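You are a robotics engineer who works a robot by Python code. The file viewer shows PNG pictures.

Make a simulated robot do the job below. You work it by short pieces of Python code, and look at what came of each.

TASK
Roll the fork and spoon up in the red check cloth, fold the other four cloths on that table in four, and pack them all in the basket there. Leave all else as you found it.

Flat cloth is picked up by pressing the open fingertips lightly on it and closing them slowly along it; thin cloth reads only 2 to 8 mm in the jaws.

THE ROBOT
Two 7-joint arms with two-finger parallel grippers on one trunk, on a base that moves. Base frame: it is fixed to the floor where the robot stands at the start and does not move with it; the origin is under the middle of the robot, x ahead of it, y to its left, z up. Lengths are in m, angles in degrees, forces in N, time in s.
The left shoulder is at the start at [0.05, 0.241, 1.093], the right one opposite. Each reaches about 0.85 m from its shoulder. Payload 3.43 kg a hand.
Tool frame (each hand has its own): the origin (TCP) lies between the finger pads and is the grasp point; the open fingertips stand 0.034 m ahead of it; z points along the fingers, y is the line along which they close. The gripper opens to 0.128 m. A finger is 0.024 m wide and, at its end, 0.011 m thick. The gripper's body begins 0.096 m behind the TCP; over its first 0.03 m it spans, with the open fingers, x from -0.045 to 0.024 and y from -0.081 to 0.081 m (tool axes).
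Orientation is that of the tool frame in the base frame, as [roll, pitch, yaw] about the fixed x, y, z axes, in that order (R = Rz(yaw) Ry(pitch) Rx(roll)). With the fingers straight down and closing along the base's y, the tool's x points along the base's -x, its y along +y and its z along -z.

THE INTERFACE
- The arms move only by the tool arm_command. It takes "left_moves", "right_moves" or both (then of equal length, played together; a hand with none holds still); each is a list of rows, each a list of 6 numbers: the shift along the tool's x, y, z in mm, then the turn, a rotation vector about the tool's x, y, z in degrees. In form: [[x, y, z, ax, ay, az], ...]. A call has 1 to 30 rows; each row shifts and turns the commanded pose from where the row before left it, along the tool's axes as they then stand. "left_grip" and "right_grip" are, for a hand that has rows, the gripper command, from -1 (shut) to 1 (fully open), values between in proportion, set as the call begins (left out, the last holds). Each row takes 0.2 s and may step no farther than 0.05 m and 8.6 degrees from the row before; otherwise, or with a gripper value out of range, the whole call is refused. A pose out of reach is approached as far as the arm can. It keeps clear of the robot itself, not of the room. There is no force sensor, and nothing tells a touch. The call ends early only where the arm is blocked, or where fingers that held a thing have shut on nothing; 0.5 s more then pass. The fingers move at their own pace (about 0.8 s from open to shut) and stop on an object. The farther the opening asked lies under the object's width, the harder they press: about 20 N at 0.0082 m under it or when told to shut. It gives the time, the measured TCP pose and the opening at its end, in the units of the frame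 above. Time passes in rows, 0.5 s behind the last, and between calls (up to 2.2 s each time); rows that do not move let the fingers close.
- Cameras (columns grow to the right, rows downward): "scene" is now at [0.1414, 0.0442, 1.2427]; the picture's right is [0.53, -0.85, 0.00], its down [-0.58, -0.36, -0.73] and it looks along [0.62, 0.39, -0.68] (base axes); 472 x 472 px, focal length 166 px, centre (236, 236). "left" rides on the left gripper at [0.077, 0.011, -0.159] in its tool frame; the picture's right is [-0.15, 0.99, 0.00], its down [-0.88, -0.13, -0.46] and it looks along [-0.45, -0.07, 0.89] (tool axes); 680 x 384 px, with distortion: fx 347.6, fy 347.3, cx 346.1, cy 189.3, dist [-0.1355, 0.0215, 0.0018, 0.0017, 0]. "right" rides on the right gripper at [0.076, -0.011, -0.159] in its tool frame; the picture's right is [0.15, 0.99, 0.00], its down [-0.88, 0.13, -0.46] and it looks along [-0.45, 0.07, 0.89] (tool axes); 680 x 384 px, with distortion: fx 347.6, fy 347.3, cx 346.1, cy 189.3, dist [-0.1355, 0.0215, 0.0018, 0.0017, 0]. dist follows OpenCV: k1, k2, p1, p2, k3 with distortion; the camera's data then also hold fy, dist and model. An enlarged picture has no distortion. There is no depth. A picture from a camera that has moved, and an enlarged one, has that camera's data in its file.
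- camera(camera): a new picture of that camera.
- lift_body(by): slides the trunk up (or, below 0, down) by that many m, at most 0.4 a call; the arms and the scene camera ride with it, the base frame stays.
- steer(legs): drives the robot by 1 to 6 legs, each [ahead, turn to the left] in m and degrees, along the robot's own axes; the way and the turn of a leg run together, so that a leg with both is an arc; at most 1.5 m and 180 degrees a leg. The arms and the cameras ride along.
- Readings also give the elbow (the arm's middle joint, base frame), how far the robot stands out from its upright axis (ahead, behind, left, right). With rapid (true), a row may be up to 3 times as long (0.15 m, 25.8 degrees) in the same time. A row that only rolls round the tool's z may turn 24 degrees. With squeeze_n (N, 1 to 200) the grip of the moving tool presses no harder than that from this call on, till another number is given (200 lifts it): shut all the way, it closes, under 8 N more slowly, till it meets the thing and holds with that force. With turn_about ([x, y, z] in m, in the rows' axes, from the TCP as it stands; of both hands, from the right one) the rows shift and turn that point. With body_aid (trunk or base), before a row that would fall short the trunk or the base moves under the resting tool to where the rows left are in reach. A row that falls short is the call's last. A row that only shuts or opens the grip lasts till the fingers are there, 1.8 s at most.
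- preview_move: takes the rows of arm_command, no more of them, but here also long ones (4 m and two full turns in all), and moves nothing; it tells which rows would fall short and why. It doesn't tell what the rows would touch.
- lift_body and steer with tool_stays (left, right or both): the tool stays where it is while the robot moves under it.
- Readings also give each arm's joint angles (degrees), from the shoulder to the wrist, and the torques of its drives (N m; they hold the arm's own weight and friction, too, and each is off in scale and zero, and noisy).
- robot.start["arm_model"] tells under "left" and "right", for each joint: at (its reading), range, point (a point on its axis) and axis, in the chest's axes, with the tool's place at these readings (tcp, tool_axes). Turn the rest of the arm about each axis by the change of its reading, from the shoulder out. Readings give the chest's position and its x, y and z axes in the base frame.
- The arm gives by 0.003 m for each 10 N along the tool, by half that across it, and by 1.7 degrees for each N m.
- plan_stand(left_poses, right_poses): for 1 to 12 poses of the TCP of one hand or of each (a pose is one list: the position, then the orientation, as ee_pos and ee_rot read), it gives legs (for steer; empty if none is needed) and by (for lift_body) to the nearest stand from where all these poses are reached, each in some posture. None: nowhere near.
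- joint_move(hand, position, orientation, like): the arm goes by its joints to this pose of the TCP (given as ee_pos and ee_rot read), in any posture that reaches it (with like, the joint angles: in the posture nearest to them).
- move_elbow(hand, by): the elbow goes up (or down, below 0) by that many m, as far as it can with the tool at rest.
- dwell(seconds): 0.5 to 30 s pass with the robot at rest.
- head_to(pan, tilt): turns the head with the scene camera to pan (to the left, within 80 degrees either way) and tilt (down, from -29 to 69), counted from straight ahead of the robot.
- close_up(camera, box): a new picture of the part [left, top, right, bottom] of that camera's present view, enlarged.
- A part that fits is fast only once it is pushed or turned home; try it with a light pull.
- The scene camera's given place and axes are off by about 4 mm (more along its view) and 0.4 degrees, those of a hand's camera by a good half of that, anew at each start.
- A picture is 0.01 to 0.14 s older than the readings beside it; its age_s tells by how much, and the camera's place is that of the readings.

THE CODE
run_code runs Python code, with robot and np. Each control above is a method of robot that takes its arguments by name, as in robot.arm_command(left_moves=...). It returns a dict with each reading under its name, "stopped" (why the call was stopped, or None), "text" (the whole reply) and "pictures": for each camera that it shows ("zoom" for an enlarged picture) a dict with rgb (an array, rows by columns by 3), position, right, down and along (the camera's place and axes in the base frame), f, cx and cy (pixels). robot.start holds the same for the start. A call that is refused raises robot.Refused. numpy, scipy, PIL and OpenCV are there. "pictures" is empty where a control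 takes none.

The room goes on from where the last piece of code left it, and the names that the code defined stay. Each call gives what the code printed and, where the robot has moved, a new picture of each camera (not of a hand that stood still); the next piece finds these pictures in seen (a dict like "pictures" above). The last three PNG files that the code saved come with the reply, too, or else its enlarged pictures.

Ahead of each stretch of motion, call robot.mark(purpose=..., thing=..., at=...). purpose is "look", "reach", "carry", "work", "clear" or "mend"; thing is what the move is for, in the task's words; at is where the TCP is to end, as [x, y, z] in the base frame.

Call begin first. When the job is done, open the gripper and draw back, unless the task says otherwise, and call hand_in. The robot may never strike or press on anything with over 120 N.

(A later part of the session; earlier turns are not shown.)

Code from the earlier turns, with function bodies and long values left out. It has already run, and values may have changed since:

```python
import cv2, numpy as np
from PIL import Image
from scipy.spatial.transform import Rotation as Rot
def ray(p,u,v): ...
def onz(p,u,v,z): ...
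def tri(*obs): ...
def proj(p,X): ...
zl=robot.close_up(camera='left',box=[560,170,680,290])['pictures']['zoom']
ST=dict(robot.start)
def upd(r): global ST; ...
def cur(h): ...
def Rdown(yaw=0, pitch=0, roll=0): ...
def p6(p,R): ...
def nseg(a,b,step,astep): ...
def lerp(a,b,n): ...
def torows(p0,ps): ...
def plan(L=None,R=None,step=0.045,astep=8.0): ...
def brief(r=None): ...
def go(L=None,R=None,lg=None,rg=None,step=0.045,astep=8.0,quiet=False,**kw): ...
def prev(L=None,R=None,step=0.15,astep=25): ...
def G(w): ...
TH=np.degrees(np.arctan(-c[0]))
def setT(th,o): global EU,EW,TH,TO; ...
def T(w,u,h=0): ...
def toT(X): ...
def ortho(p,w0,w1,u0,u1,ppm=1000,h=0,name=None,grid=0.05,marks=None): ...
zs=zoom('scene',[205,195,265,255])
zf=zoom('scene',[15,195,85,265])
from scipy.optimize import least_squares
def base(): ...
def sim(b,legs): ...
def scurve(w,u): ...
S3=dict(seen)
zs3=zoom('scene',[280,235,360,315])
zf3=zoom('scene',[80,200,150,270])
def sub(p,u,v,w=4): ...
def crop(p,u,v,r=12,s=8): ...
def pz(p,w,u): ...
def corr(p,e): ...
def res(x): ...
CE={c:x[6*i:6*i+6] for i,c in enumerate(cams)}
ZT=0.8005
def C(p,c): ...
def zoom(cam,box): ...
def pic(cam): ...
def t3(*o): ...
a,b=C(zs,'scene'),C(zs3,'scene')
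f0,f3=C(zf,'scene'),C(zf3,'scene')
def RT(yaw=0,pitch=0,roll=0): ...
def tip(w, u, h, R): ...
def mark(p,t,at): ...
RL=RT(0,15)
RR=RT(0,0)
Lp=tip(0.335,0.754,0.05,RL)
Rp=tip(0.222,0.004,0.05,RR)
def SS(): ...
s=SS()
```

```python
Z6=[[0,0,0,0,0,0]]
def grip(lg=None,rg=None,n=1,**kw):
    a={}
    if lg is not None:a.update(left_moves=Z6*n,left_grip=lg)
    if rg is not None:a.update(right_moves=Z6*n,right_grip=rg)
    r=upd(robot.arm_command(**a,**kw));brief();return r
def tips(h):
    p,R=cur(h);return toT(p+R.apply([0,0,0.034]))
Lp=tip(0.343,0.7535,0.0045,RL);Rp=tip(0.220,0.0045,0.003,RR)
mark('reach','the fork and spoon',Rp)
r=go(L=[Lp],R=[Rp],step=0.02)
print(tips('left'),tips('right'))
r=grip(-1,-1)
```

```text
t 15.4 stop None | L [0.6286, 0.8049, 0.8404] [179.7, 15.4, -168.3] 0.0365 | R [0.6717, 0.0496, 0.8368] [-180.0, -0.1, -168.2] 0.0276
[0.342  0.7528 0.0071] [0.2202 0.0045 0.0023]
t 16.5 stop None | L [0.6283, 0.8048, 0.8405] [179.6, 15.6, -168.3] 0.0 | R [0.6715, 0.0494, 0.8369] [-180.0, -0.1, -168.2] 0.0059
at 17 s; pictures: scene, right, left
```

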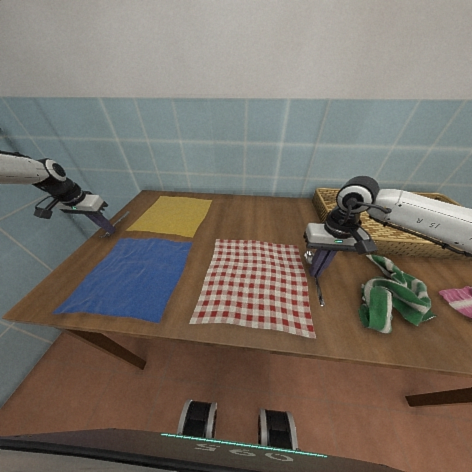

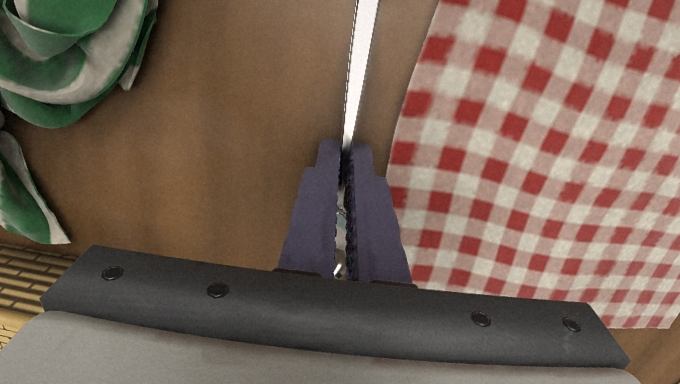

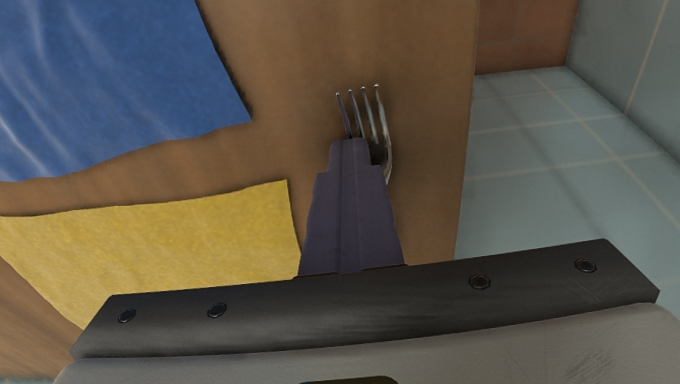

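```python
s=SS()
print(ST['left_joint angles'],ST['chest position'])
zf4=zoom('scene',[80,195,150,265])
print(toT(onz(s['left'],338,93,ZT+0.017)),toT(onz(s['left'],378,85,ZT+0.017)))
zl4=zoom('left',[260,60,460,200])
```

```text
[-65.9, 143.5, 7.0, 47.0, 164.4, -51.0, -26.6] [0.1549, 0.1482, 1.0919]
[0.2944 0.7537 0.017 ] [0.2934 0.7736 0.017 ]
at 17 s; pictures: 037_zoom.png, 038_zoom.png
```

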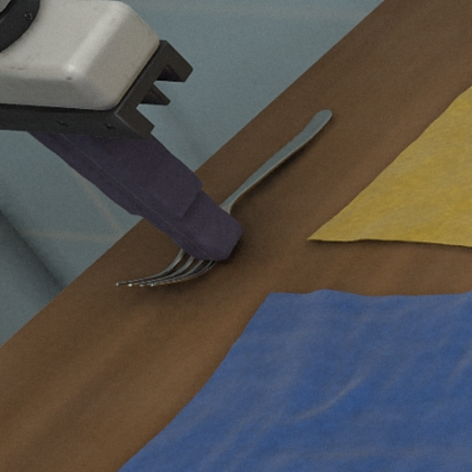

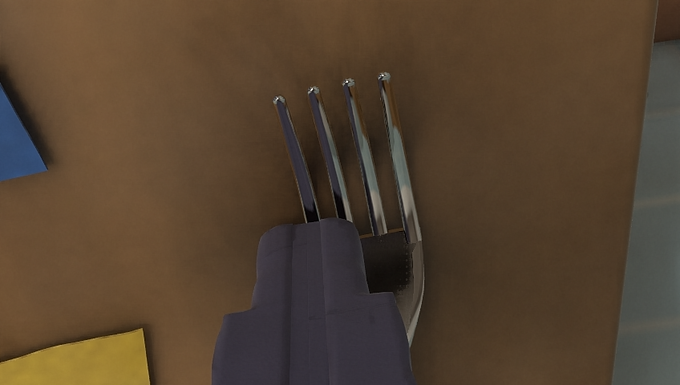

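```python
print('end',toT(onz(zf4,329,111,ZT+.002)),'neck',toT(onz(zf4,226,205,ZT+.008)),'tine',t3((zf4,117,284),(zl4,385,75)),t3((zf4,150,287),(zl4,279,99)))
AM=robot.start['arm_model']
def fk(h,q,full=False):
    m=AM[h];Rm=np.eye(3);t=np.zeros(3);pts=[]
    for i in range(7):
        a=np.array(m['axis'][i]);a=a/np.linalg.norm(a);p=np.array(m['point'][i]);pts.append(Rm@p+t)
        Ri=Rot.from_rotvec(a*np.radians(q[i]-m['at'][i])).as_matrix()
        t=t+Rm@(p-Ri@p);Rm=Rm@Ri
    P=Rm@np.array(m['tcp'])+t;Rt=Rm@np.array(m['tool_axes']).T
    return (P,Rt,pts) if full else (P,Rt)
def chest(): return np.array(ST['chest position']),np.array(ST['chest axes']).T
def ik(h,pose,q0,wq=0.0005):
    c,A=chest();P=A.T@(pose[0]-c);Rt=A.T@pose[1].as_matrix();rg=np.array(AM[h]['range']);q0=np.clip(q0,rg[:,0]+1,rg[:,1]-1)
    def f(q):
        p,R=fk(h,q);return np.concatenate([(p-P)*100,Rot.from_matrix(Rt.T@R).as_rotvec()*20,(q-q0)*wq])
    s=least_squares(f,q0,bounds=(rg[:,0],rg[:,1]));return np.round(s.x,1),round(float(np.linalg.norm(s.fun[:6])),3)
for h in('left','right'):
    c,A=chest();print(h,c+A@fk(h,ST[h+'_joint angles'])[0],ST[h+'_ee_pos'])
# mirror check
qr=np.array(ST['right_joint angles']);pr,Rr=fk('right',qr)
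import itertools
for sgn in itertools.product([1,-1],repeat=3):
    ql=qr*np.array([1,1,sgn[0],1,sgn[1],sgn[2],1]);p,R=fk('left',ql)
    print(sgn,p,pr)
```

```text
end [0.487  0.7744 0.002 ] neck [0.3758 0.7703 0.008 ] tine (array([0.2935, 0.7731, 0.0173]), [0.0002, 0.0002]) (array([0.2942, 0.7537, 0.0171]), [0.0005, 0.0005])
left [0.6284 0.8049 0.8407] [0.6283, 0.8048, 0.8405]
right [0.6717 0.0493 0.8369] [0.6715, 0.0494, 0.8369]
(1, 1, 1) [ 0.4816  0.2119 -0.255 ] [ 0.4815 -0.2121 -0.255 ]
(1, 1, -1) [0.4765 0.2194 0.2168] [ 0.4815 -0.2121 -0.255 ]
(1, -1, 1) [0.5041 0.2397 0.2142] [ 0.4815 -0.2121 -0.255 ]
(1, -1, -1) [ 0.4538  0.1914 -0.2525] [ 0.4815 -0.2121 -0.255 ]
(-1, 1, 1) [0.0953 0.6701 0.2572] [ 0.4815 -0.2121 -0.255 ]
(-1, 1, -1) [-0.0019  0.671  -0.2046] [ 0.4815 -0.2121 -0.255 ]
(-1, -1, 1) [ 0.0197  0.6979 -0.2065] [ 0.4815 -0.2121 -0.255 ]
(-1, -1, -1) [0.0736 0.643  0.2591] [ 0.4815 -0.2121 -0.255 ]
at 17 s; pictures: none, as the robot has not moved
```

```python
def flip(q): 
    q=np.array(q,float).copy();q[4]+=180 if q[4]<0 else -180;q[5]*=-1;q[6]+=180 if q[6]<0 else -180;return q
qL=np.array([88,50,-70,90,-90,90,125.]);qR=qL*[1,1,1,1,1,1,-1]
for nm,ps in dict(fork=tip(0.385,0.768,0.005,RT(2.5,25)),roll0=tip(0.05,0.32,0,RT(-90)),roll1=tip(0.3,0.32,0,RT(-90)),roll0b=tip(0.05,0.32,0,RT(90)),def0=tip(0.05,0.32,0,RT(0))).items():
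    print(nm,ik('left',ps,qL),ik('left',ps,flip(qL)),ik('left',ps,np.array([-30,120,17,90,110,-88,15.])))
for nm,ps in dict(roll0=tip(0.05,0.06,0,RT(90)),roll1=tip(0.3,0.06,0,RT(90)),roll0b=tip(0.05,0.06,0,RT(-90)),def0=tip(0.05,0.06,0,RT(0)),sp=tip(0.11,0.19,0,RT(90))).items():
    print(nm,ik('right',ps,qR),ik('right',ps,flip(qR)))
```

```text
fork (array([ 77.4,  51.2, -71. ,  41.9, -97.7,  65.6, 169.8]), 0.0) (array([ 77.5,  51.2, -71. ,  41.8,  82.3, -65.6, -10.2]), 0.0) (array([-66. , 140.7,   9.8,  50.3, 164. , -37.7, -25.7]), 1.08)
roll0 (array([  54.2,   30.7,  -58.4,  128.3, -108.1,  115. ,  172. ]), 1.038) (array([ 78.3,  35.8, -82.9, 128.8,  82.8, -96.1,   1. ]), 0.0) (array([-66. , 147. ,  61.3, 130.2,  96.3, -64.1,  -0.3]), 0.878)
roll1 (array([ 83.4,  16.7, -82.2,  65. , -98.2,  92.6, 136.7]), 0.0) (array([ 83.4,  16.6, -82.2,  65. ,  81.8, -92.6, -43.3]), 0.0) (array([-66. , 147. ,  54.3,  94.9, 108.3, -52.1, -38.8]), 7.885)
roll0b (array([ 83.4,  36.1, -88. , 128.7, -95.3,  91.9,   1.4]), 0.0) (array([ 104.8,   31.8, -109.5,  130.8,   90. ,  -74.2, -172. ]), 1.221) (array([-66. , 147. ,  60.6, 126.7, 101. , -63.8, 172. ]), 1.737)
def0 (array([ 120.8,   30.7, -147. ,  108.7,  -20.6,   41.9,  172. ]), 15.824) (array([ 74. ,  35.2, -78.5, 128.8,  81.1, -99.7,  90.5]), 0.0) (array([-66. , 147. ,  61.3, 130.2,  96.3, -64.1,  89.7]), 0.885)
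roll0 (array([ 116.3,   36.9, -122.6,  136.6,  -90. ,   65.8, -172. ]), 1.753) (array([ 80.6,  46.2, -85.1, 133.5,  84. , -93.1,  -2. ]), 0.0)
roll1 (array([ 123.6,   15.2, -147. ,  105. ,  -95.7,   36.9, -172. ]), 9.768) (array([ 84.2,  25.5, -84.2,  71.1,  84. , -91.4, -43.7]), 0.0)
roll0b (array([ 74.8,  45.6, -78.9, 133.5, -97.7,  97.3,  -2.5]), 0.0) (array([  51.8,   39. ,  -54.6,  133.3,   73.8, -115. ,  172. ]), 0.345)
def0 (array([ 78.1,  46. , -82.4, 133.5, -96.7,  94.9, -92.2]), 0.0) (array([ 78.1,  46. , -82.4, 133.5,  83.3, -94.9,  87.8]), 0.0)
sp (array([  97.4,   17.4, -101.6,  111.5,  -90. ,   79.4, -172. ]), 1.796) (array([ 83.4,  19. , -87.1, 107.9,  84.3, -92.6,  -0.3]), 0.0)
at 17 s; pictures: none, as the robot has not moved
```

```python
Rs=RT(-90)
Lup=tip(0.33,0.755,0.09,RT(0,20))
Rw=[tip(0.215,0.01,0.045,RT(-8)),tip(0.15,0.17,0.045,RT(-80)),tip(0.140,0.188,0.025,Rs),tip(0.140,0.188,0.0065,Rs)]
prev(R=Rw)
mark('carry','the spoon onto the red check cloth',Rw[-1])
r=go(L=[tip(0.34,0.753,0.05,RL),Lup],R=Rw,lg=-1,step=[0.03,0.04,0.03,0.012])
print(ST['left_joint angles'],ST['right_joint angles'])
```

```text
every row is in reach
t 19.9 stop None | L [0.6164, 0.806, 0.9202] [-179.4, 19.5, -168.0] 0.0 | R [0.5554, 0.2122, 0.8407] [179.9, -0.1, 102.0] 0.0059
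[-53.9, 132.0, 23.7, 55.5, 137.3, -57.2, -15.1] [84.4, 19.0, -86.5, 102.4, -94.9, 92.7, -5.9]
at 20 s; pictures: scene, right, left
```

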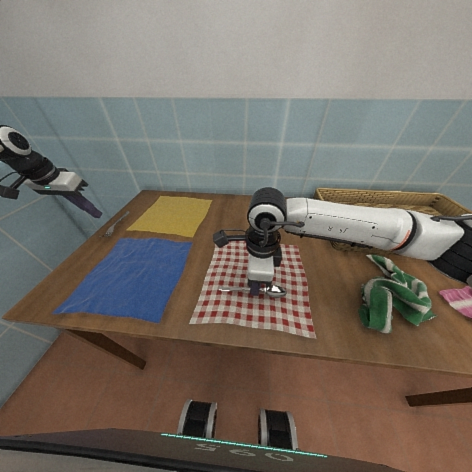

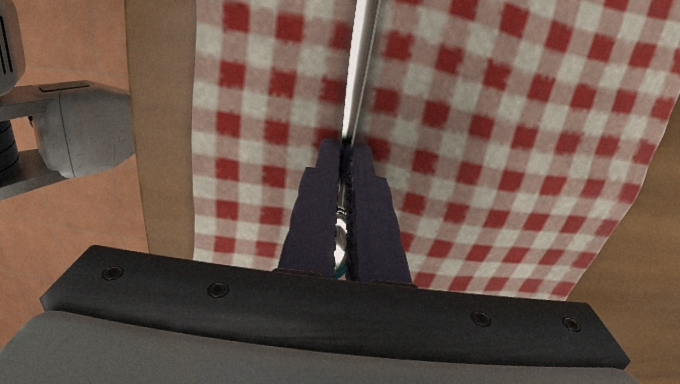

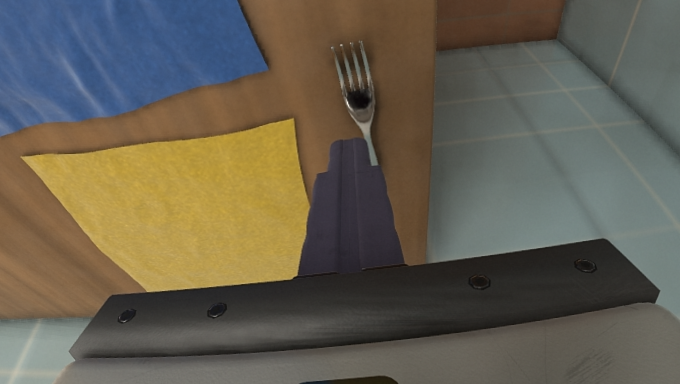

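```python
Rpark=tip(0.07,-0.03,0.07,Rs)
mark('clear','the spoon',Rpark)
grip(rg=G(0.03))
r=go(R=[tip(0.138,0.18,0.05,Rs),Rpark])
s=SS()
RL=RT(3,25)
print('tines',toT(onz(C(seen['left'],'left'),347,43,ZT+0.017)) if 'left' in seen else None)
Lp=tip(0.372,0.769,0.055,RL)
q,e=ik('left',Lp,np.array([77.5,51.2,-71,41.8,82.3,-65.6,-10.2]));print(q,e)
mark('mend','the fork (regrip in a better posture)',Lp)
try:
    r=upd(robot.joint_move(hand='left',position=p6(*Lp)[:3],orientation=p6(*Lp)[3:],like=[float(x) for x in q]));print(r['text'])
except robot.Refused as ex: print('refused',ex)
```

```text
t 20.9 stop None | L [0.6164, 0.806, 0.9202] [-179.4, 19.5, -168.0] 0.0 | R [0.5554, 0.2122, 0.8407] [179.9, -0.1, 102.0] 0.0298
t 22.6 stop None | L [0.6163, 0.8063, 0.9199] [-179.4, 19.4, -168.0] 0.0 | R [0.5304, -0.0149, 0.9054] [179.9, -0.4, 102.0] 0.0298
tines [0.2928 0.7634 0.017 ]
[ 81.9  55.5 -70.9  49.2  80.9 -71.5  -6.1] 0.0
clock: 27.7
left_ee_pos: [0.6499, 0.8251, 0.8862]
left_ee_rot: [180.0, 24.7, -165.2]
left_grip_width: 0.0
left_joint angles: [80.3, 54.7, -66.9, 48.5, 78.5, -72.9, -6.6]
left_joint torques: [16.57, 2.34, 5.68, 2.43, -0.09, 0.34, 0.08]
left_elbow: [0.284, 0.674, 1.0671]
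right_ee_pos: [0.5305, -0.0143, 0.9052]
right_ee_rot: [179.9, 0.2, 101.5]
right_grip_width: 0.0298
right_joint angles: [88.3, 63.9, -76.9, 132.3, -82.9, 99.1, -19.7]
right_joint torques: [8.85, -0.28, 3.72, -1.31, -0.05, -0.04, -0.02]
right_elbow: [0.468, -0.304, 1.092]
trunk travel left (down, up): [-0.263, 0.138]
robot x, y, heading: [0.1531, 0.1485, 13.0]
stands out: [0.66, 0.28, 0.61, 0.57]
chest position: [0.1551, 0.1485, 1.0917]
chest axes: [[0.9747, 0.2236, 0.0], [-0.2236, 0.9747, 0.0], [-0.0001, 0.0, 1.0]]
head pan, tilt: [5.0, 42.0]
at 28 s; pictures: scene, right, left
```

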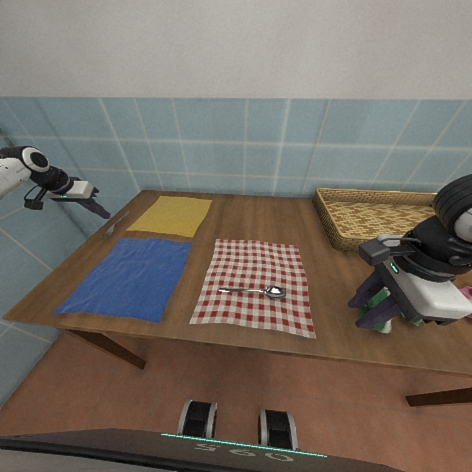

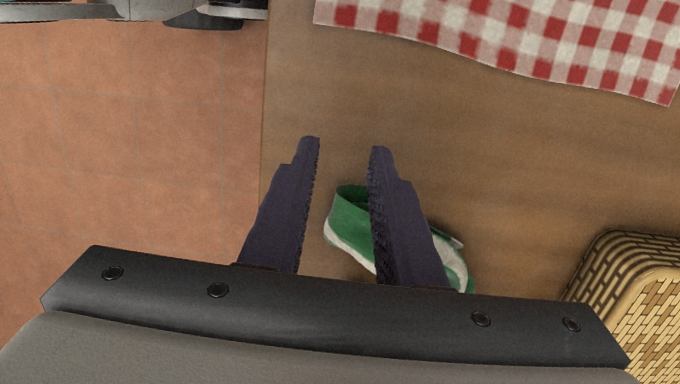

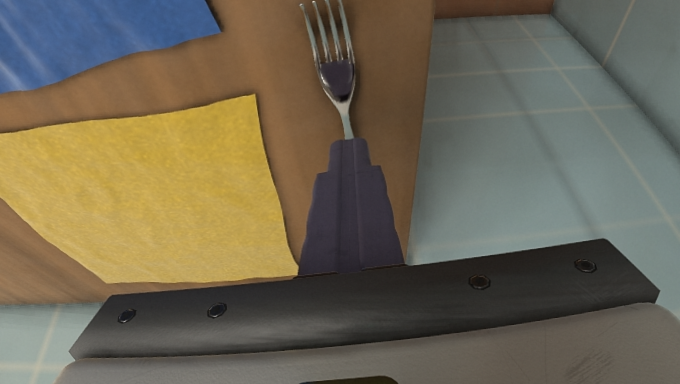

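```python
s=SS()
print('neck',t3((s['left'],344,112),(zf4,226,205)),toT(onz(s['left'],348,136,ZT+.008)))
RL=RT(3,20)
Lp=tip(0.388,0.7695,0.0025,RL)
print(ik('left',Lp,np.array(ST['left_joint angles'])))
mark('mend','the fork',Lp)
r=go(L=[tip(0.380,0.7695,0.035,RT(3,22)),tip(0.386,0.7695,0.012,RL),Lp],lg=G(0.034),step=[0.008,0.012,0.005])
print(tips('left'),ST['left_joint torques'],ST['left_joint angles'])
```

```text
neck (array([0.3742, 0.7685, 0.0095]), [0.0, 0.0]) [0.3985 0.7694 0.008 ]
(array([ 81.1,  41.3, -67.8,  23.8,  78.5, -71.2, -17.9]), 0.0)
t 29.3 stop None | L [0.668, 0.8293, 0.8362] [-179.9, 20.7, -165.2] 0.034 | R [0.5305, -0.0144, 0.9051] [179.9, 0.2, 101.5] 0.0298
[0.3886 0.769  0.0039] [16.94, 2.48, 2.95, 3.46, -0.06, 0.35, 0.14] [80.3, 42.4, -66.8, 26.0, 78.0, -71.0, -17.1]
at 29 s; pictures: scene, left
```

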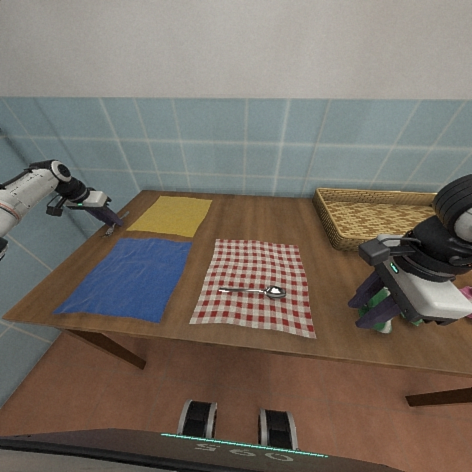

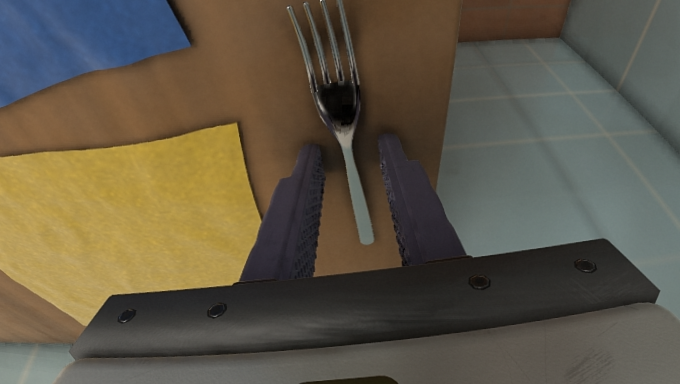

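```python
r=grip(lg=-1,squeeze_n=7)
print(tips('left'))
```

```text
t 31.6 stop None | L [0.6675, 0.8294, 0.8362] [180.0, 20.6, -165.3] 0.0068 | R [0.5304, -0.0145, 0.9052] [179.8, 0.2, 101.5] 0.0298
[0.388  0.7692 0.0039]
at 32 s; pictures: scene, left
```

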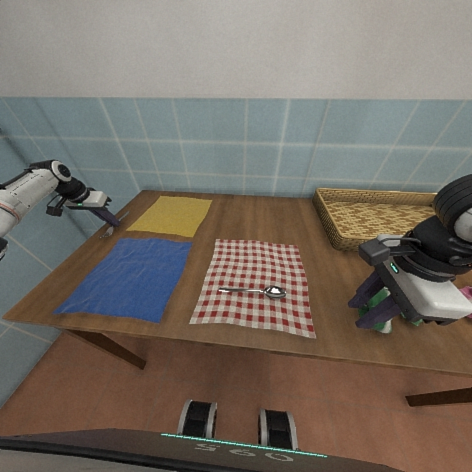

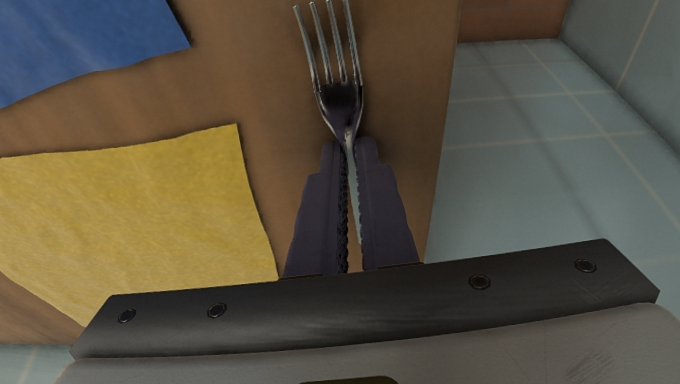

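```python
zc5=zoom('scene',[180,225,330,375])
ortho([zc5],0,0.4,-0.02,0.4,ppm=1500,h=0.008,name='o.png')
Rf=RT(-92,20)
Lw=[tip(0.375,0.76,0.045,RT(0,20)),tip(0.17,0.36,0.06,RT(-70,20)),tip(0.117,0.205,0.035,Rf)]
prev(L=Lw)
mark('carry','the fork onto the red check cloth',tip(0.115,0.2,0.008,Rf))
r=go(L=Lw,lg=-1,squeeze_n=14,step=[0.02,0.045,0.035])
```

```text
every row is in reach
t 35.7 stop None | L [0.5294, 0.2363, 0.8672] [-179.5, 19.8, 100.4] 0.0067 | R [0.5305, -0.0141, 0.9053] [179.8, 0.2, 101.5] 0.0298
at 36 s; pictures: scene, left, o.png
```

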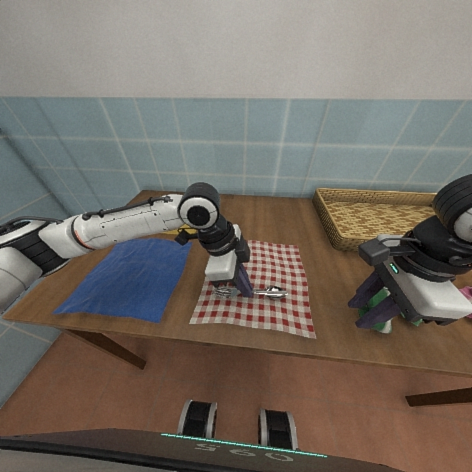

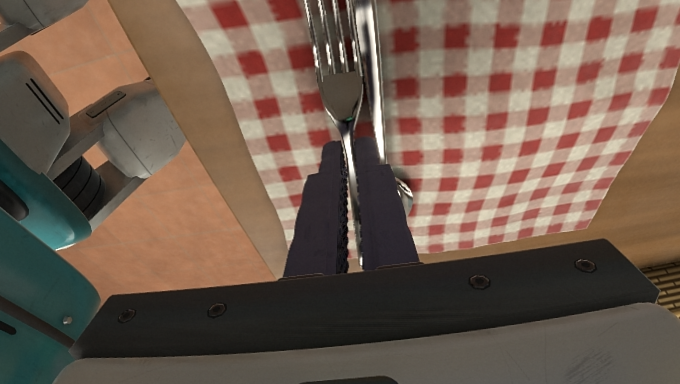

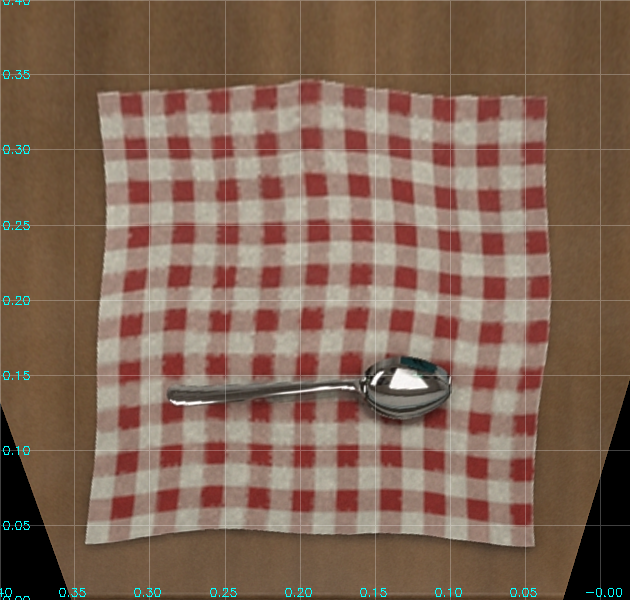

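```python
Rf=RT(-90.5,20)
Lp=tip(0.115,0.19,0.0075,Rf)
mark('carry','the fork onto the red check cloth',Lp)
r=go(L=[tip(0.115,0.192,0.018,Rf),Lp],step=[0.017,0.008])
print(tips('left'))
Lq=tip(0.06,0.31,0.05,RT(-90))
mark('clear','the fork',Lq)
grip(lg=G(0.018))
r=go(L=[tip(0.114,0.205,0.045,RT(-90,17)),Lq],step=[0.03,0.04])
zc6=zoom('scene',[180,225,330,375])
```

```text
t 36.8 stop None | L [0.5287, 0.2204, 0.8406] [179.9, 20.3, 101.2] 0.0068 | R [0.5305, -0.0144, 0.9051] [179.9, 0.2, 101.5] 0.0298
[0.1153 0.1892 0.0082]
t 37.5 stop None | L [0.5286, 0.2203, 0.8395] [179.9, 20.3, 101.2] 0.0179 | R [0.5305, -0.0144, 0.9051] [179.9, 0.2, 101.5] 0.0298
t 39.1 stop None | L [0.4525, 0.3167, 0.8856] [179.6, -0.1, 101.9] 0.0179 | R [0.5305, -0.0145, 0.9052] [179.9, 0.2, 101.5] 0.0298
at 39 s; pictures: scene, left, 057_zoom.png
```

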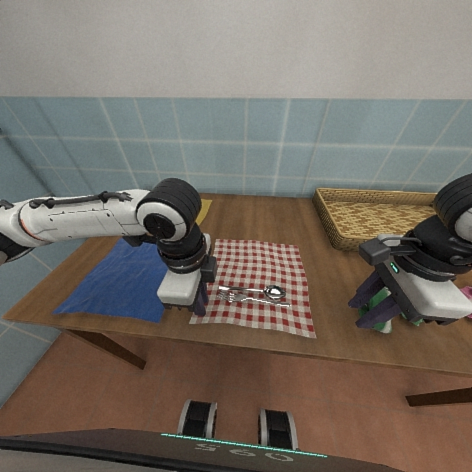

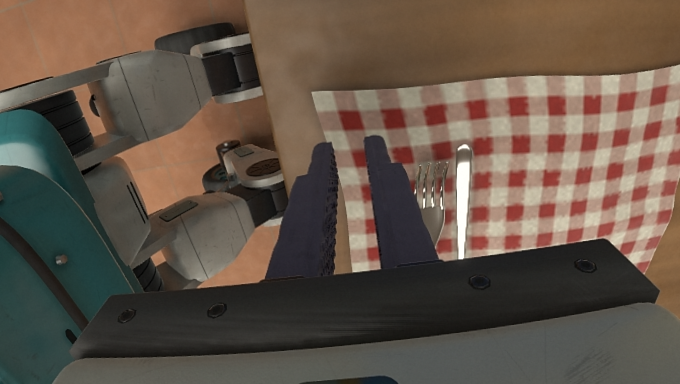

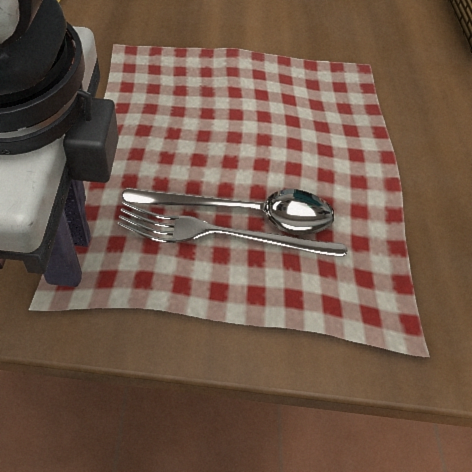

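```python
s=SS()
print([toT(onz(s['left'],u,v,ZT+.003)) for u,v in[(312,91),(324,130)]])
print([toT(onz(zc6,u,v,ZT+.003)) for u,v in[(28,310),(75,312),(380,344),(429,357)]])
RY=RT(-90)
Lp=tip(0.064,0.307,0.001,RY);Rp=tip(0.061,0.072,0.001,RY)
mark('reach','the front edge of the red check cloth',Rp)
r=go(L=[tip(0.064,0.307,0.04,RY),tip(0.064,0.307,0.012,RY),Lp],R=[tip(0.061,0.06,0.045,RY),tip(0.061,0.072,0.012,RY),Rp],lg=G(0.034),rg=G(0.034),step=[0.04,0.02,0.006])
print(tips('left'),tips('right'))
```

```text
[array([0.0411, 0.3442, 0.003 ]), array([0.0445, 0.3152, 0.003 ])]
[array([0.039 , 0.3451, 0.003 ]), array([0.0413, 0.3083, 0.003 ]), array([0.0428, 0.0763, 0.003 ]), array([0.0376, 0.042 , 0.003 ])]
t 40.9 stop None | L [0.4562, 0.3128, 0.8354] [-179.8, 0.0, 101.9] 0.0336 | R [0.5016, 0.0834, 0.8351] [179.9, -0.1, 102.1] 0.0338
[0.0632 0.3063 0.0009] [0.0608 0.0725 0.0006]
at 41 s; pictures: scene, right, left
```

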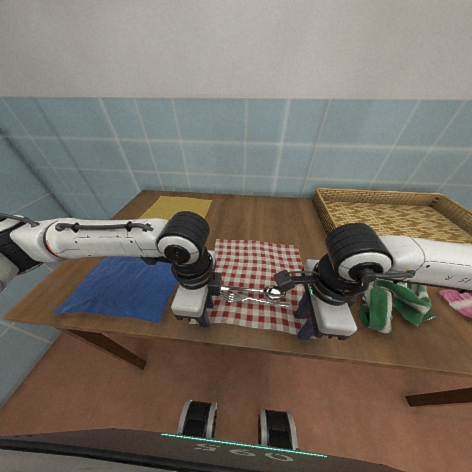

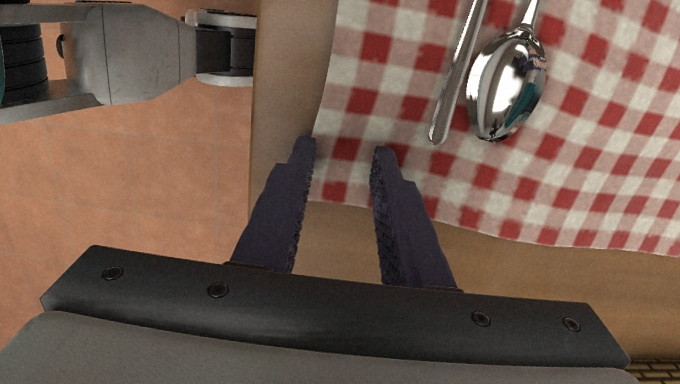

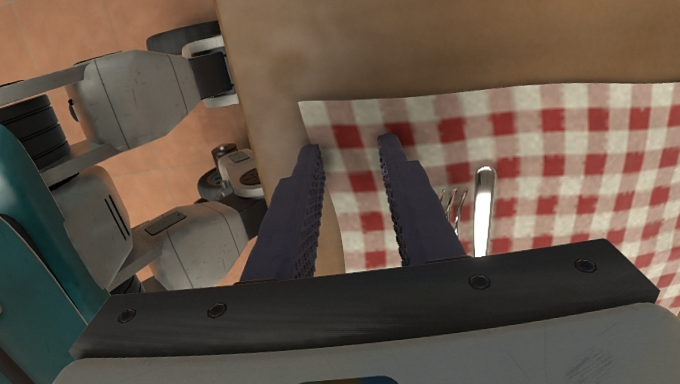

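```python
Lp=tip(0.065,0.307,-0.0012,RY);Rp=tip(0.0625,0.072,-0.0014,RY)
mark('reach','the front edge of the red check cloth',Rp)
r=go(L=[Lp],R=[Rp])
print(tips('left'),tips('right'))
r=grip(-1,-1,squeeze_n=7)
print(tips('left'),tips('right'))
zc7=zoom('scene',[180,225,330,375])
```

```text
t 41.4 stop None | L [0.4575, 0.3136, 0.8352] [-179.9, 0.1, 101.8] 0.0336 | R [0.5035, 0.083, 0.8349] [179.9, -0.2, 102.0] 0.034
[0.0647 0.3068 0.0007] [0.0626 0.0718 0.0004]
t 44.4 stop None | L [0.4578, 0.3137, 0.8353] [179.8, 0.1, 101.4] 0.0021 | R [0.5037, 0.0834, 0.8353] [179.8, -0.3, 101.9] 0.0042
[0.0652 0.3068 0.0008] [0.0629 0.0722 0.0008]
at 44 s; pictures: scene, right, left, 063_zoom.png
```

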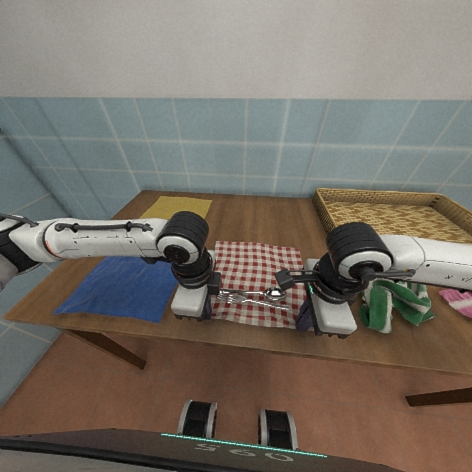

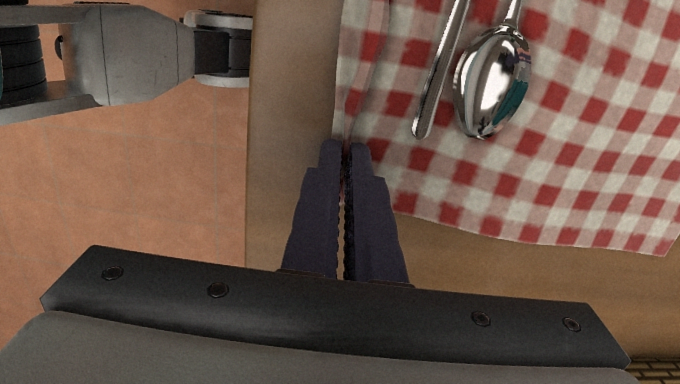

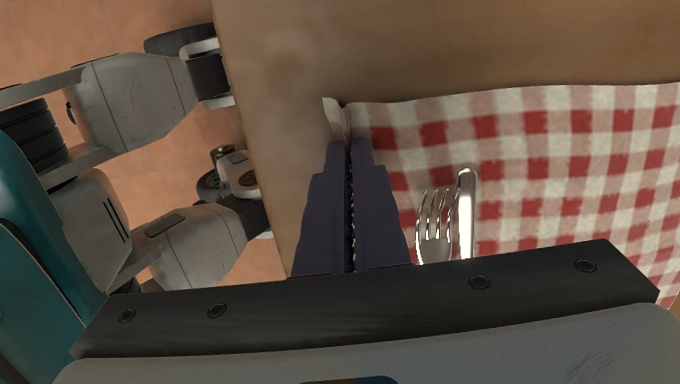

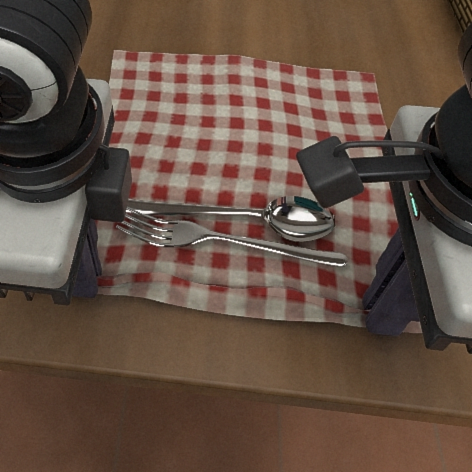

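```python
def RYt(t): return RT(-90,0,t)   # t>0: fingers point away from the robot
print(RYt(-25).apply([0,0,1])@EW)
path=[(0.068,0.018,0),(0.082,0.04,-3),(0.105,0.056,-8),(0.135,0.058,-14),(0.162,0.046,-20),(0.180,0.028,-25)]
Lw=[tip(w,0.308,h,RYt(t)) for w,h,t in path];Rw=[tip(w,0.071,h,RYt(t)) for w,h,t in path]
prev(L=Lw,R=Rw)
mark('work','roll the fork and spoon in the red check cloth',Rw[-1])
r=go(L=Lw,R=Rw,lg=-1,rg=-1,squeeze_n=20,step=0.014)
zc8=zoom('scene',[180,215,330,365])
```

```text
-0.42261826174069944
every row is in reach
t 48.1 stop None | L [0.5843, 0.341, 0.8559] [-154.5, -0.1, 102.2] 0.0019 | R [0.6326, 0.1091, 0.8573] [-154.8, 0.0, 101.9] 0.0021
at 48 s; pictures: scene, right, left, 067_zoom.png
```

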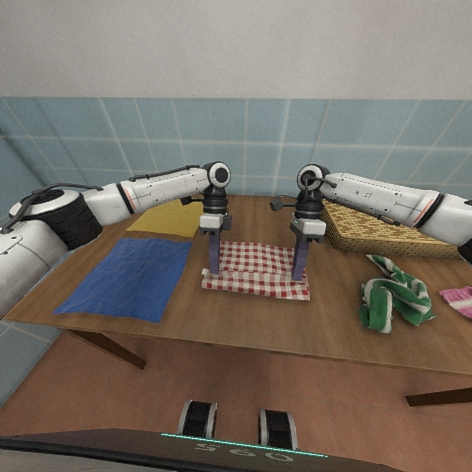

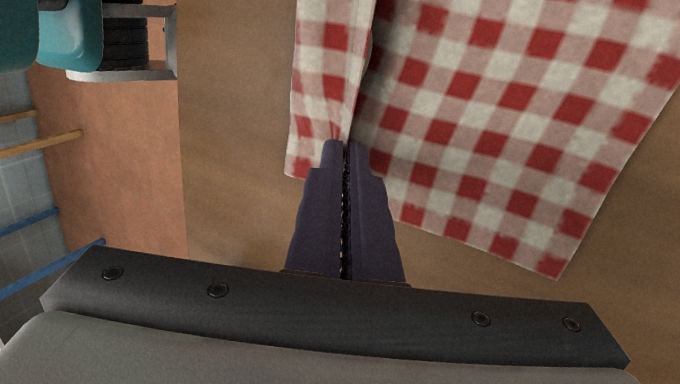

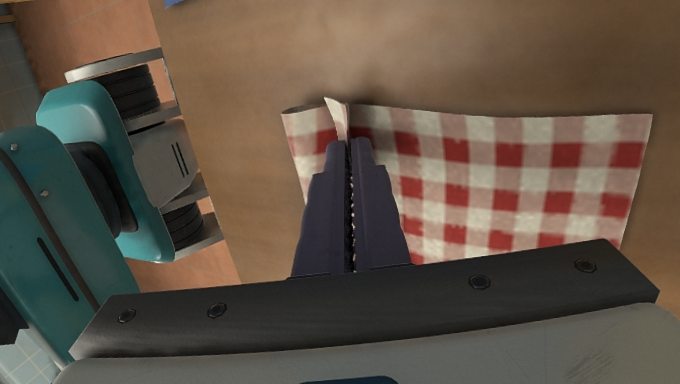

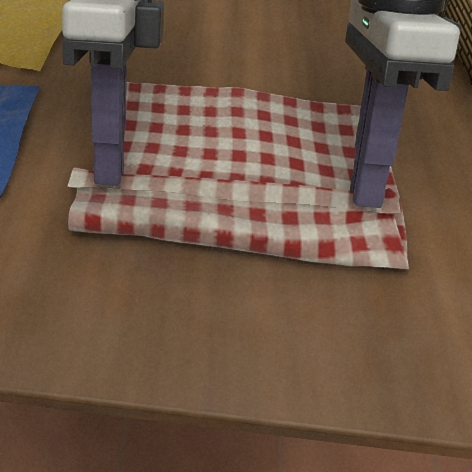

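```python
s=SS()
print('fold',[toT(onz(zc8,u,v,ZT+.004)) for u,v in[(72,231),(240,251),(408,268)]])
print('far',toT(onz(s['right'],556,281,ZT+.001)),toT(onz(s['left'],652,114,ZT+.001)))
print('bowl',toT(onz(s['right'],371,45,ZT+.012)))
zr=zoom('right',[270,0,450,190]);zl_=zoom('left',[260,70,440,190])
```

```text
fold [array([0.1355, 0.3346, 0.004 ]), array([0.1317, 0.1816, 0.004 ]), array([0.131 , 0.0367, 0.004 ])]
far [0.3238 0.0261 0.001 ] [0.3353 0.3292 0.001 ]
bowl [0.1806 0.1366 0.012 ]
at 48 s; pictures: 069_zoom.png, 070_zoom.png
```

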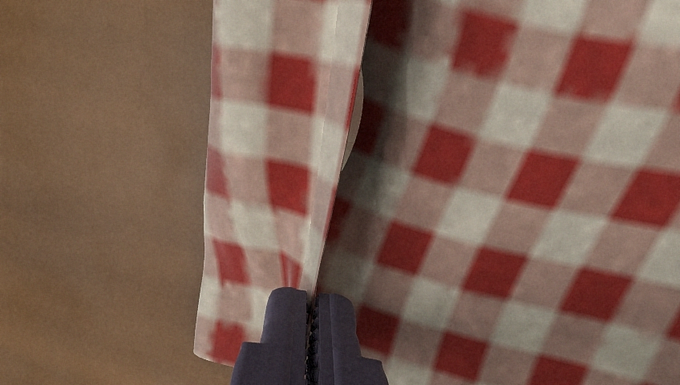

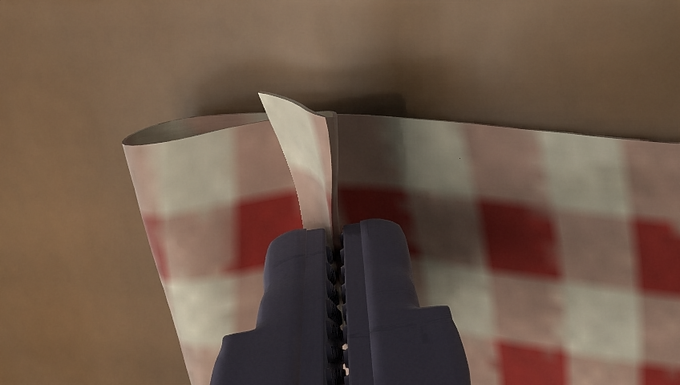

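```python
Lw=[tip(0.188,0.308,0.010,RYt(-28))];Rw=[tip(0.187,0.071,0.010,RYt(-28))]
mark('work','roll the fork and spoon in the red check cloth',Rw[-1])
r=go(L=Lw,R=Rw,step=0.012)
grip(G(0.022),G(0.022))
Lw=[tip(0.200,0.308,0.04,RYt(-20)),tip(0.15,0.31,0.05,RYt(0))];Rw=[tip(0.199,0.071,0.04,RYt(-20)),tip(0.15,0.065,0.05,RYt(0))]
mark('reach','the fold of the red check cloth',Rw[-1])
r=go(L=Lw,R=Rw,step=[0.02,0.03])
zc9=zoom('scene',[190,215,320,345])
```

```text
t 48.9 stop None | L [0.5937, 0.3442, 0.8412] [-152.4, 0.1, 101.9] 0.0019 | R [0.6415, 0.1117, 0.8405] [-151.8, 0.2, 101.7] 0.0021
t 49.6 stop None | L [0.5925, 0.3451, 0.8417] [-152.4, -0.2, 101.7] 0.0217 | R [0.6417, 0.1106, 0.8414] [-151.8, 0.2, 101.7] 0.0217
t 51.2 stop None | L [0.5415, 0.3336, 0.8835] [179.9, 0.2, 101.8] 0.0219 | R [0.5909, 0.0949, 0.8833] [179.8, 0.2, 101.6] 0.022
at 51 s; pictures: scene, right, left, 074_zoom.png
```

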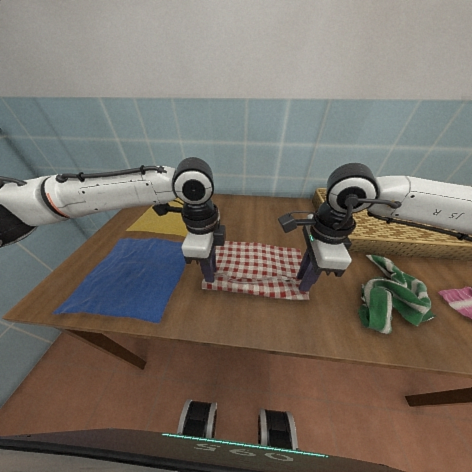

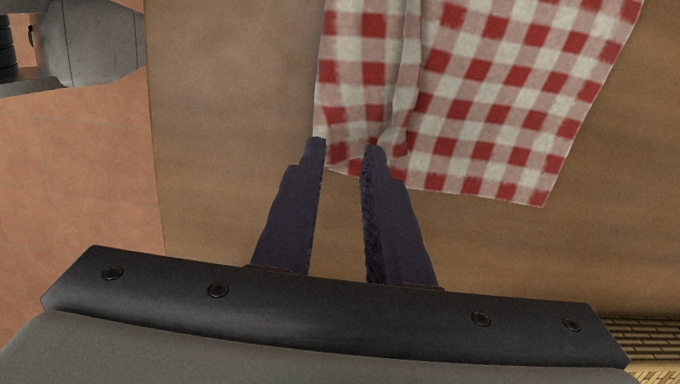

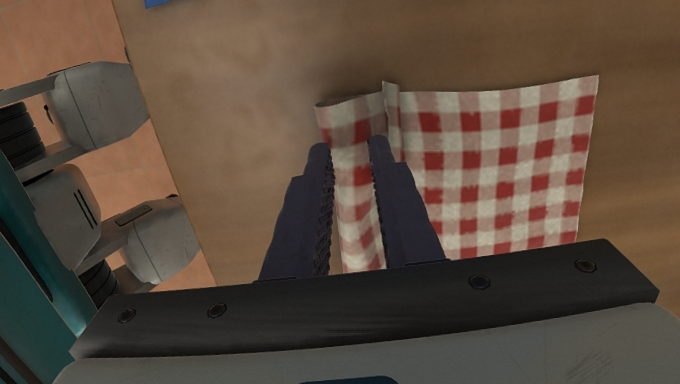

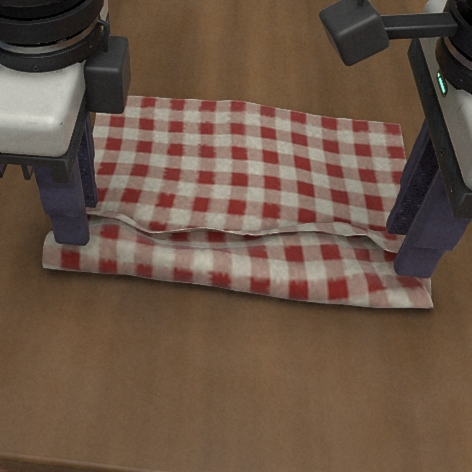

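```python
s=SS()
print('fold',[toT(onz(zc9,u,v,ZT+.004)) for u,v in[(43,267),(240,288),(432,307)]])
print(toT(onz(s['left'],315,106,ZT+.006)),toT(onz(s['left'],399,85,ZT+.004)),toT(onz(s['right'],407,150,ZT+.004)))
def pinch(Lp=None,Rp=None,ow=0.036,thing='',over=None,hov=0.014,fast=0.04):
    # Lp/Rp: (w,u,h,R)
    def wp(P): return ([tip(P[0],P[1],P[2]+hov,P[3]),tip(*P)] if P else None)
    mark('reach',thing,tip(*(Rp or Lp)))
    go(L=wp(Lp),R=wp(Rp),lg=G(ow) if Lp else None,rg=G(ow) if Rp else None,step=[fast,0.007],quiet=True)
    print('pressed',[tips(h) for h,P in(('left',Lp),('right',Rp)) if P])
def shut(L=True,R=True):
    grip(-1 if L else None,-1 if R else None,squeeze_n=7)
pinch((0.151,0.311,-0.0005,RY),(0.148,0.064,-0.0005,RY),0.036,'the fold of the red check cloth',fast=0.02)
shut()
zc10=zoom('scene',[190,215,320,345])
```

```text
fold [array([0.1353, 0.3377, 0.004 ]), array([0.1336, 0.1821, 0.004 ]), array([0.1332, 0.0379, 0.004 ])]
[0.1321 0.3327 0.006 ] [0.1908 0.3382 0.004 ] [0.1991 0.0608 0.004 ]
pressed [array([0.1506, 0.3109, 0.0019]), array([0.1468, 0.0638, 0.001 ])]
t 55.3 stop None | L [0.5409, 0.3345, 0.8378] [-180.0, 0.0, 101.7] 0.0042 | R [0.5875, 0.0931, 0.8357] [-180.0, -0.2, 102.0] 0.0036
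at 55 s; pictures: scene, right, left, 078_zoom.png
```

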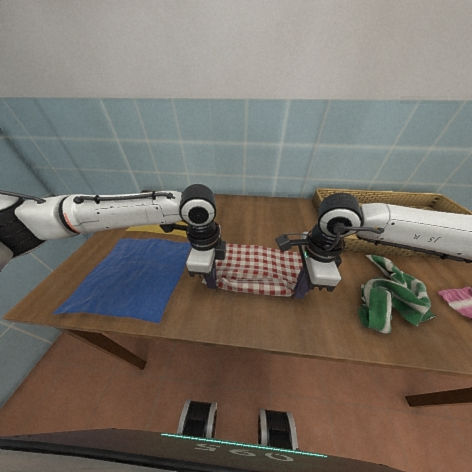

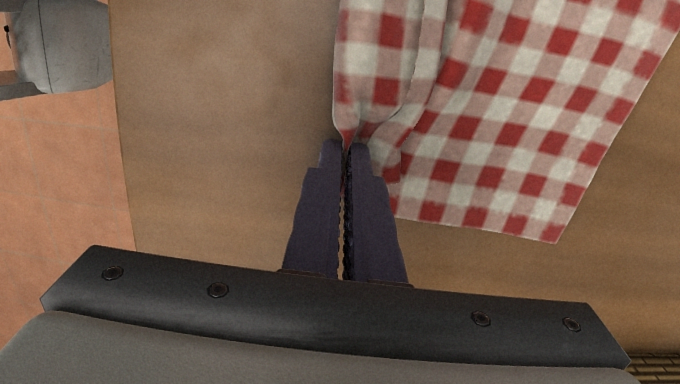

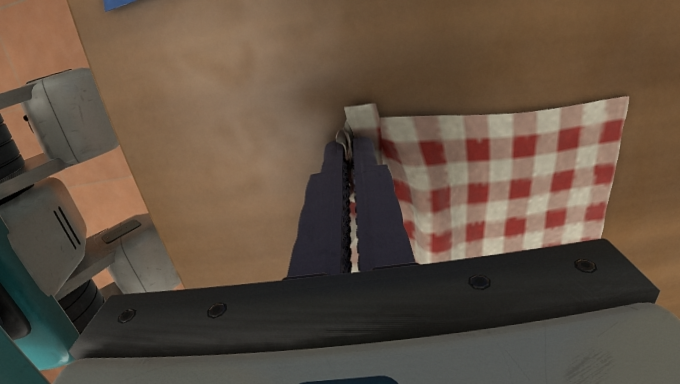

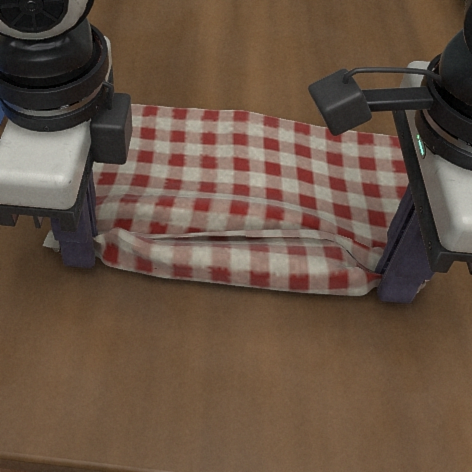

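```python
path=[(0.152,0.016,0),(0.163,0.033,-4),(0.180,0.043,-10),(0.200,0.040,-17),(0.217,0.027,-23),(0.226,0.011,-28)]
Lw=[tip(w+.001,0.312,h,RYt(t)) for w,h,t in path];Rw=[tip(w,0.063,h,RYt(t)) for w,h,t in path]
prev(L=Lw,R=Rw)
mark('work','roll the fork and spoon in the red check cloth',Rw[-1])
r=go(L=Lw,R=Rw,lg=-1,rg=-1,squeeze_n=20,step=0.012)
zc11=zoom('scene',[190,205,320,335])
print(ST['left_joint angles'],ST['right_joint angles'])
```

```text
every row is in reach
t 58.7 stop None | L [0.6303, 0.3555, 0.8392] [-151.6, 0.0, 102.1] 0.0025 | R [0.6805, 0.1118, 0.8404] [-151.9, 0.1, 101.8] 0.0036
[84.9, 3.3, -89.0, 36.0, 102.0, -110.3, -55.7] [86.2, 14.9, -92.1, 47.8, -74.6, 108.5, -53.8]
at 59 s; pictures: scene, right, left, 082_zoom.png
```

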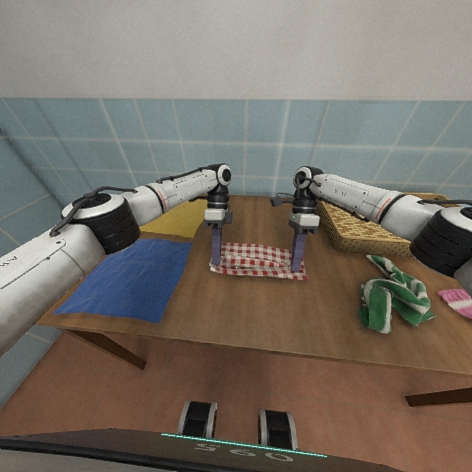

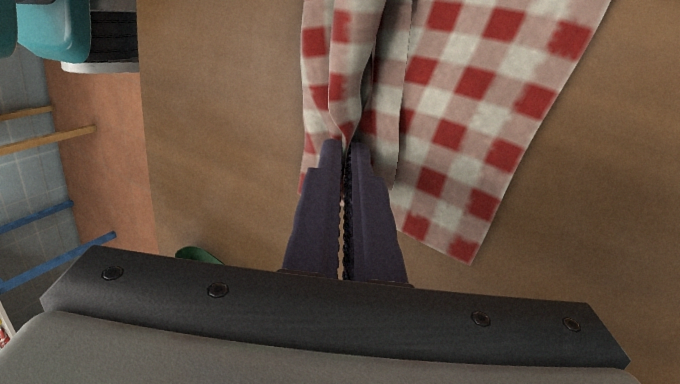

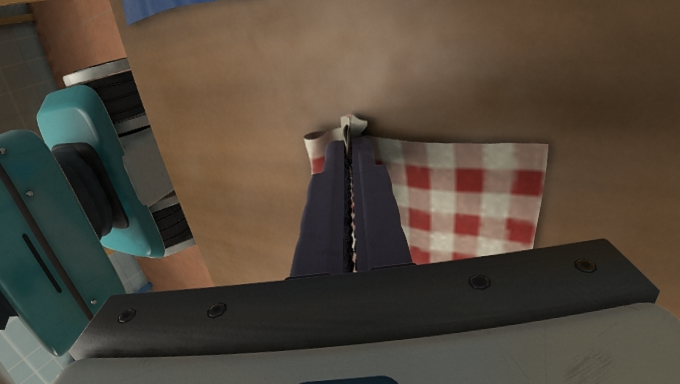

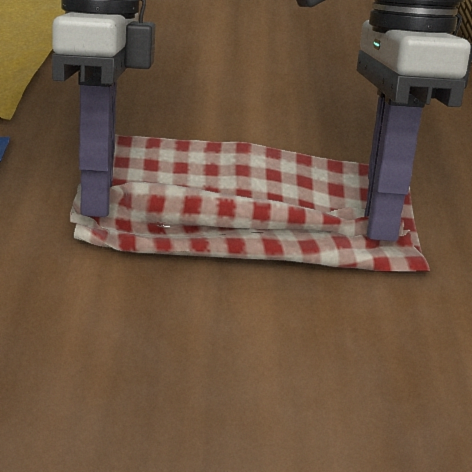

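```python
z_a=zoom('scene',[205,235,265,295]);z_b=zoom('scene',[250,235,310,295])
Image.fromarray(np.hstack([z_a['rgb'],z_b['rgb']])).save('a.png')
zr=zoom('right',[260,0,500,220]);zl_=zoom('left',[270,90,450,210])
Image.fromarray(zr['rgb']).save('b.png');Image.fromarray(zl_['rgb']).save('c.png')
```

```text
at 59 s; pictures: a.png, b.png, c.png
```

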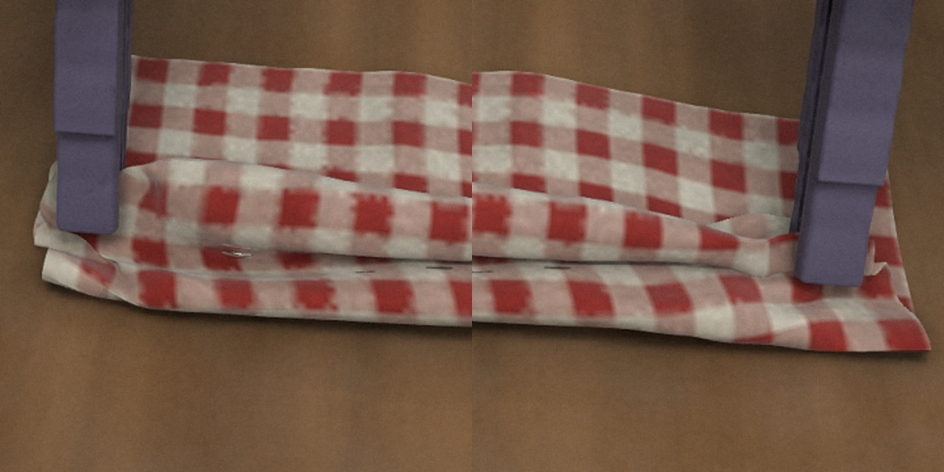

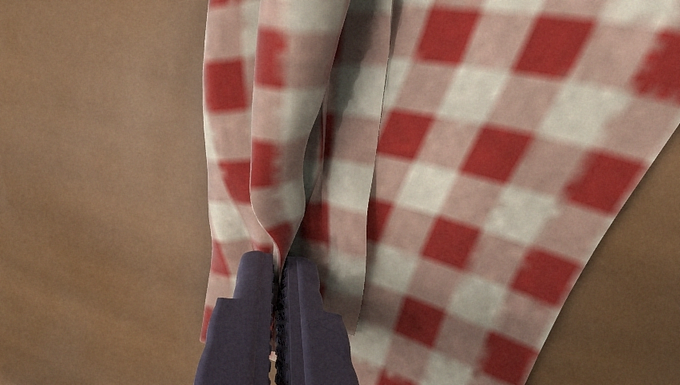

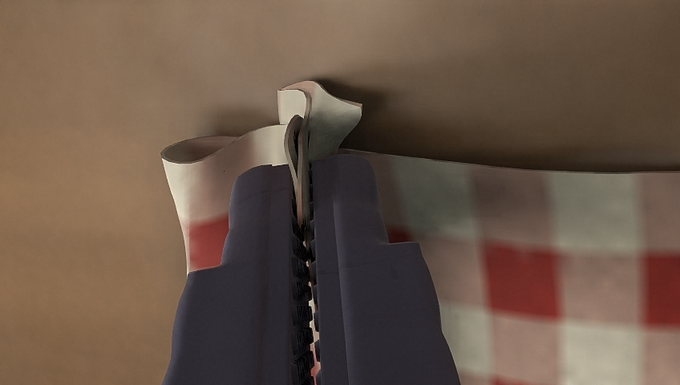

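```python
path=[(0.226,0.045,-20),(0.230,0.085,-12)]
Lw=[tip(w+.001,0.312,h,RYt(t)) for w,h,t in path];Rw=[tip(w,0.063,h,RYt(t)) for w,h,t in path]
mark('mend','the red check cloth (open the failed turn)',Rw[-1])
r=go(L=Lw,R=Rw,step=0.009)
zc12=zoom('scene',[190,195,320,325])
```

```text
t 61.1 stop None | L [0.6263, 0.3544, 0.917] [-168.2, -0.3, 101.7] 0.0023 | R [0.677, 0.1099, 0.9181] [-168.2, 0.0, 101.7] 0.0034
at 61 s; pictures: scene, right, left, 089_zoom.png
```

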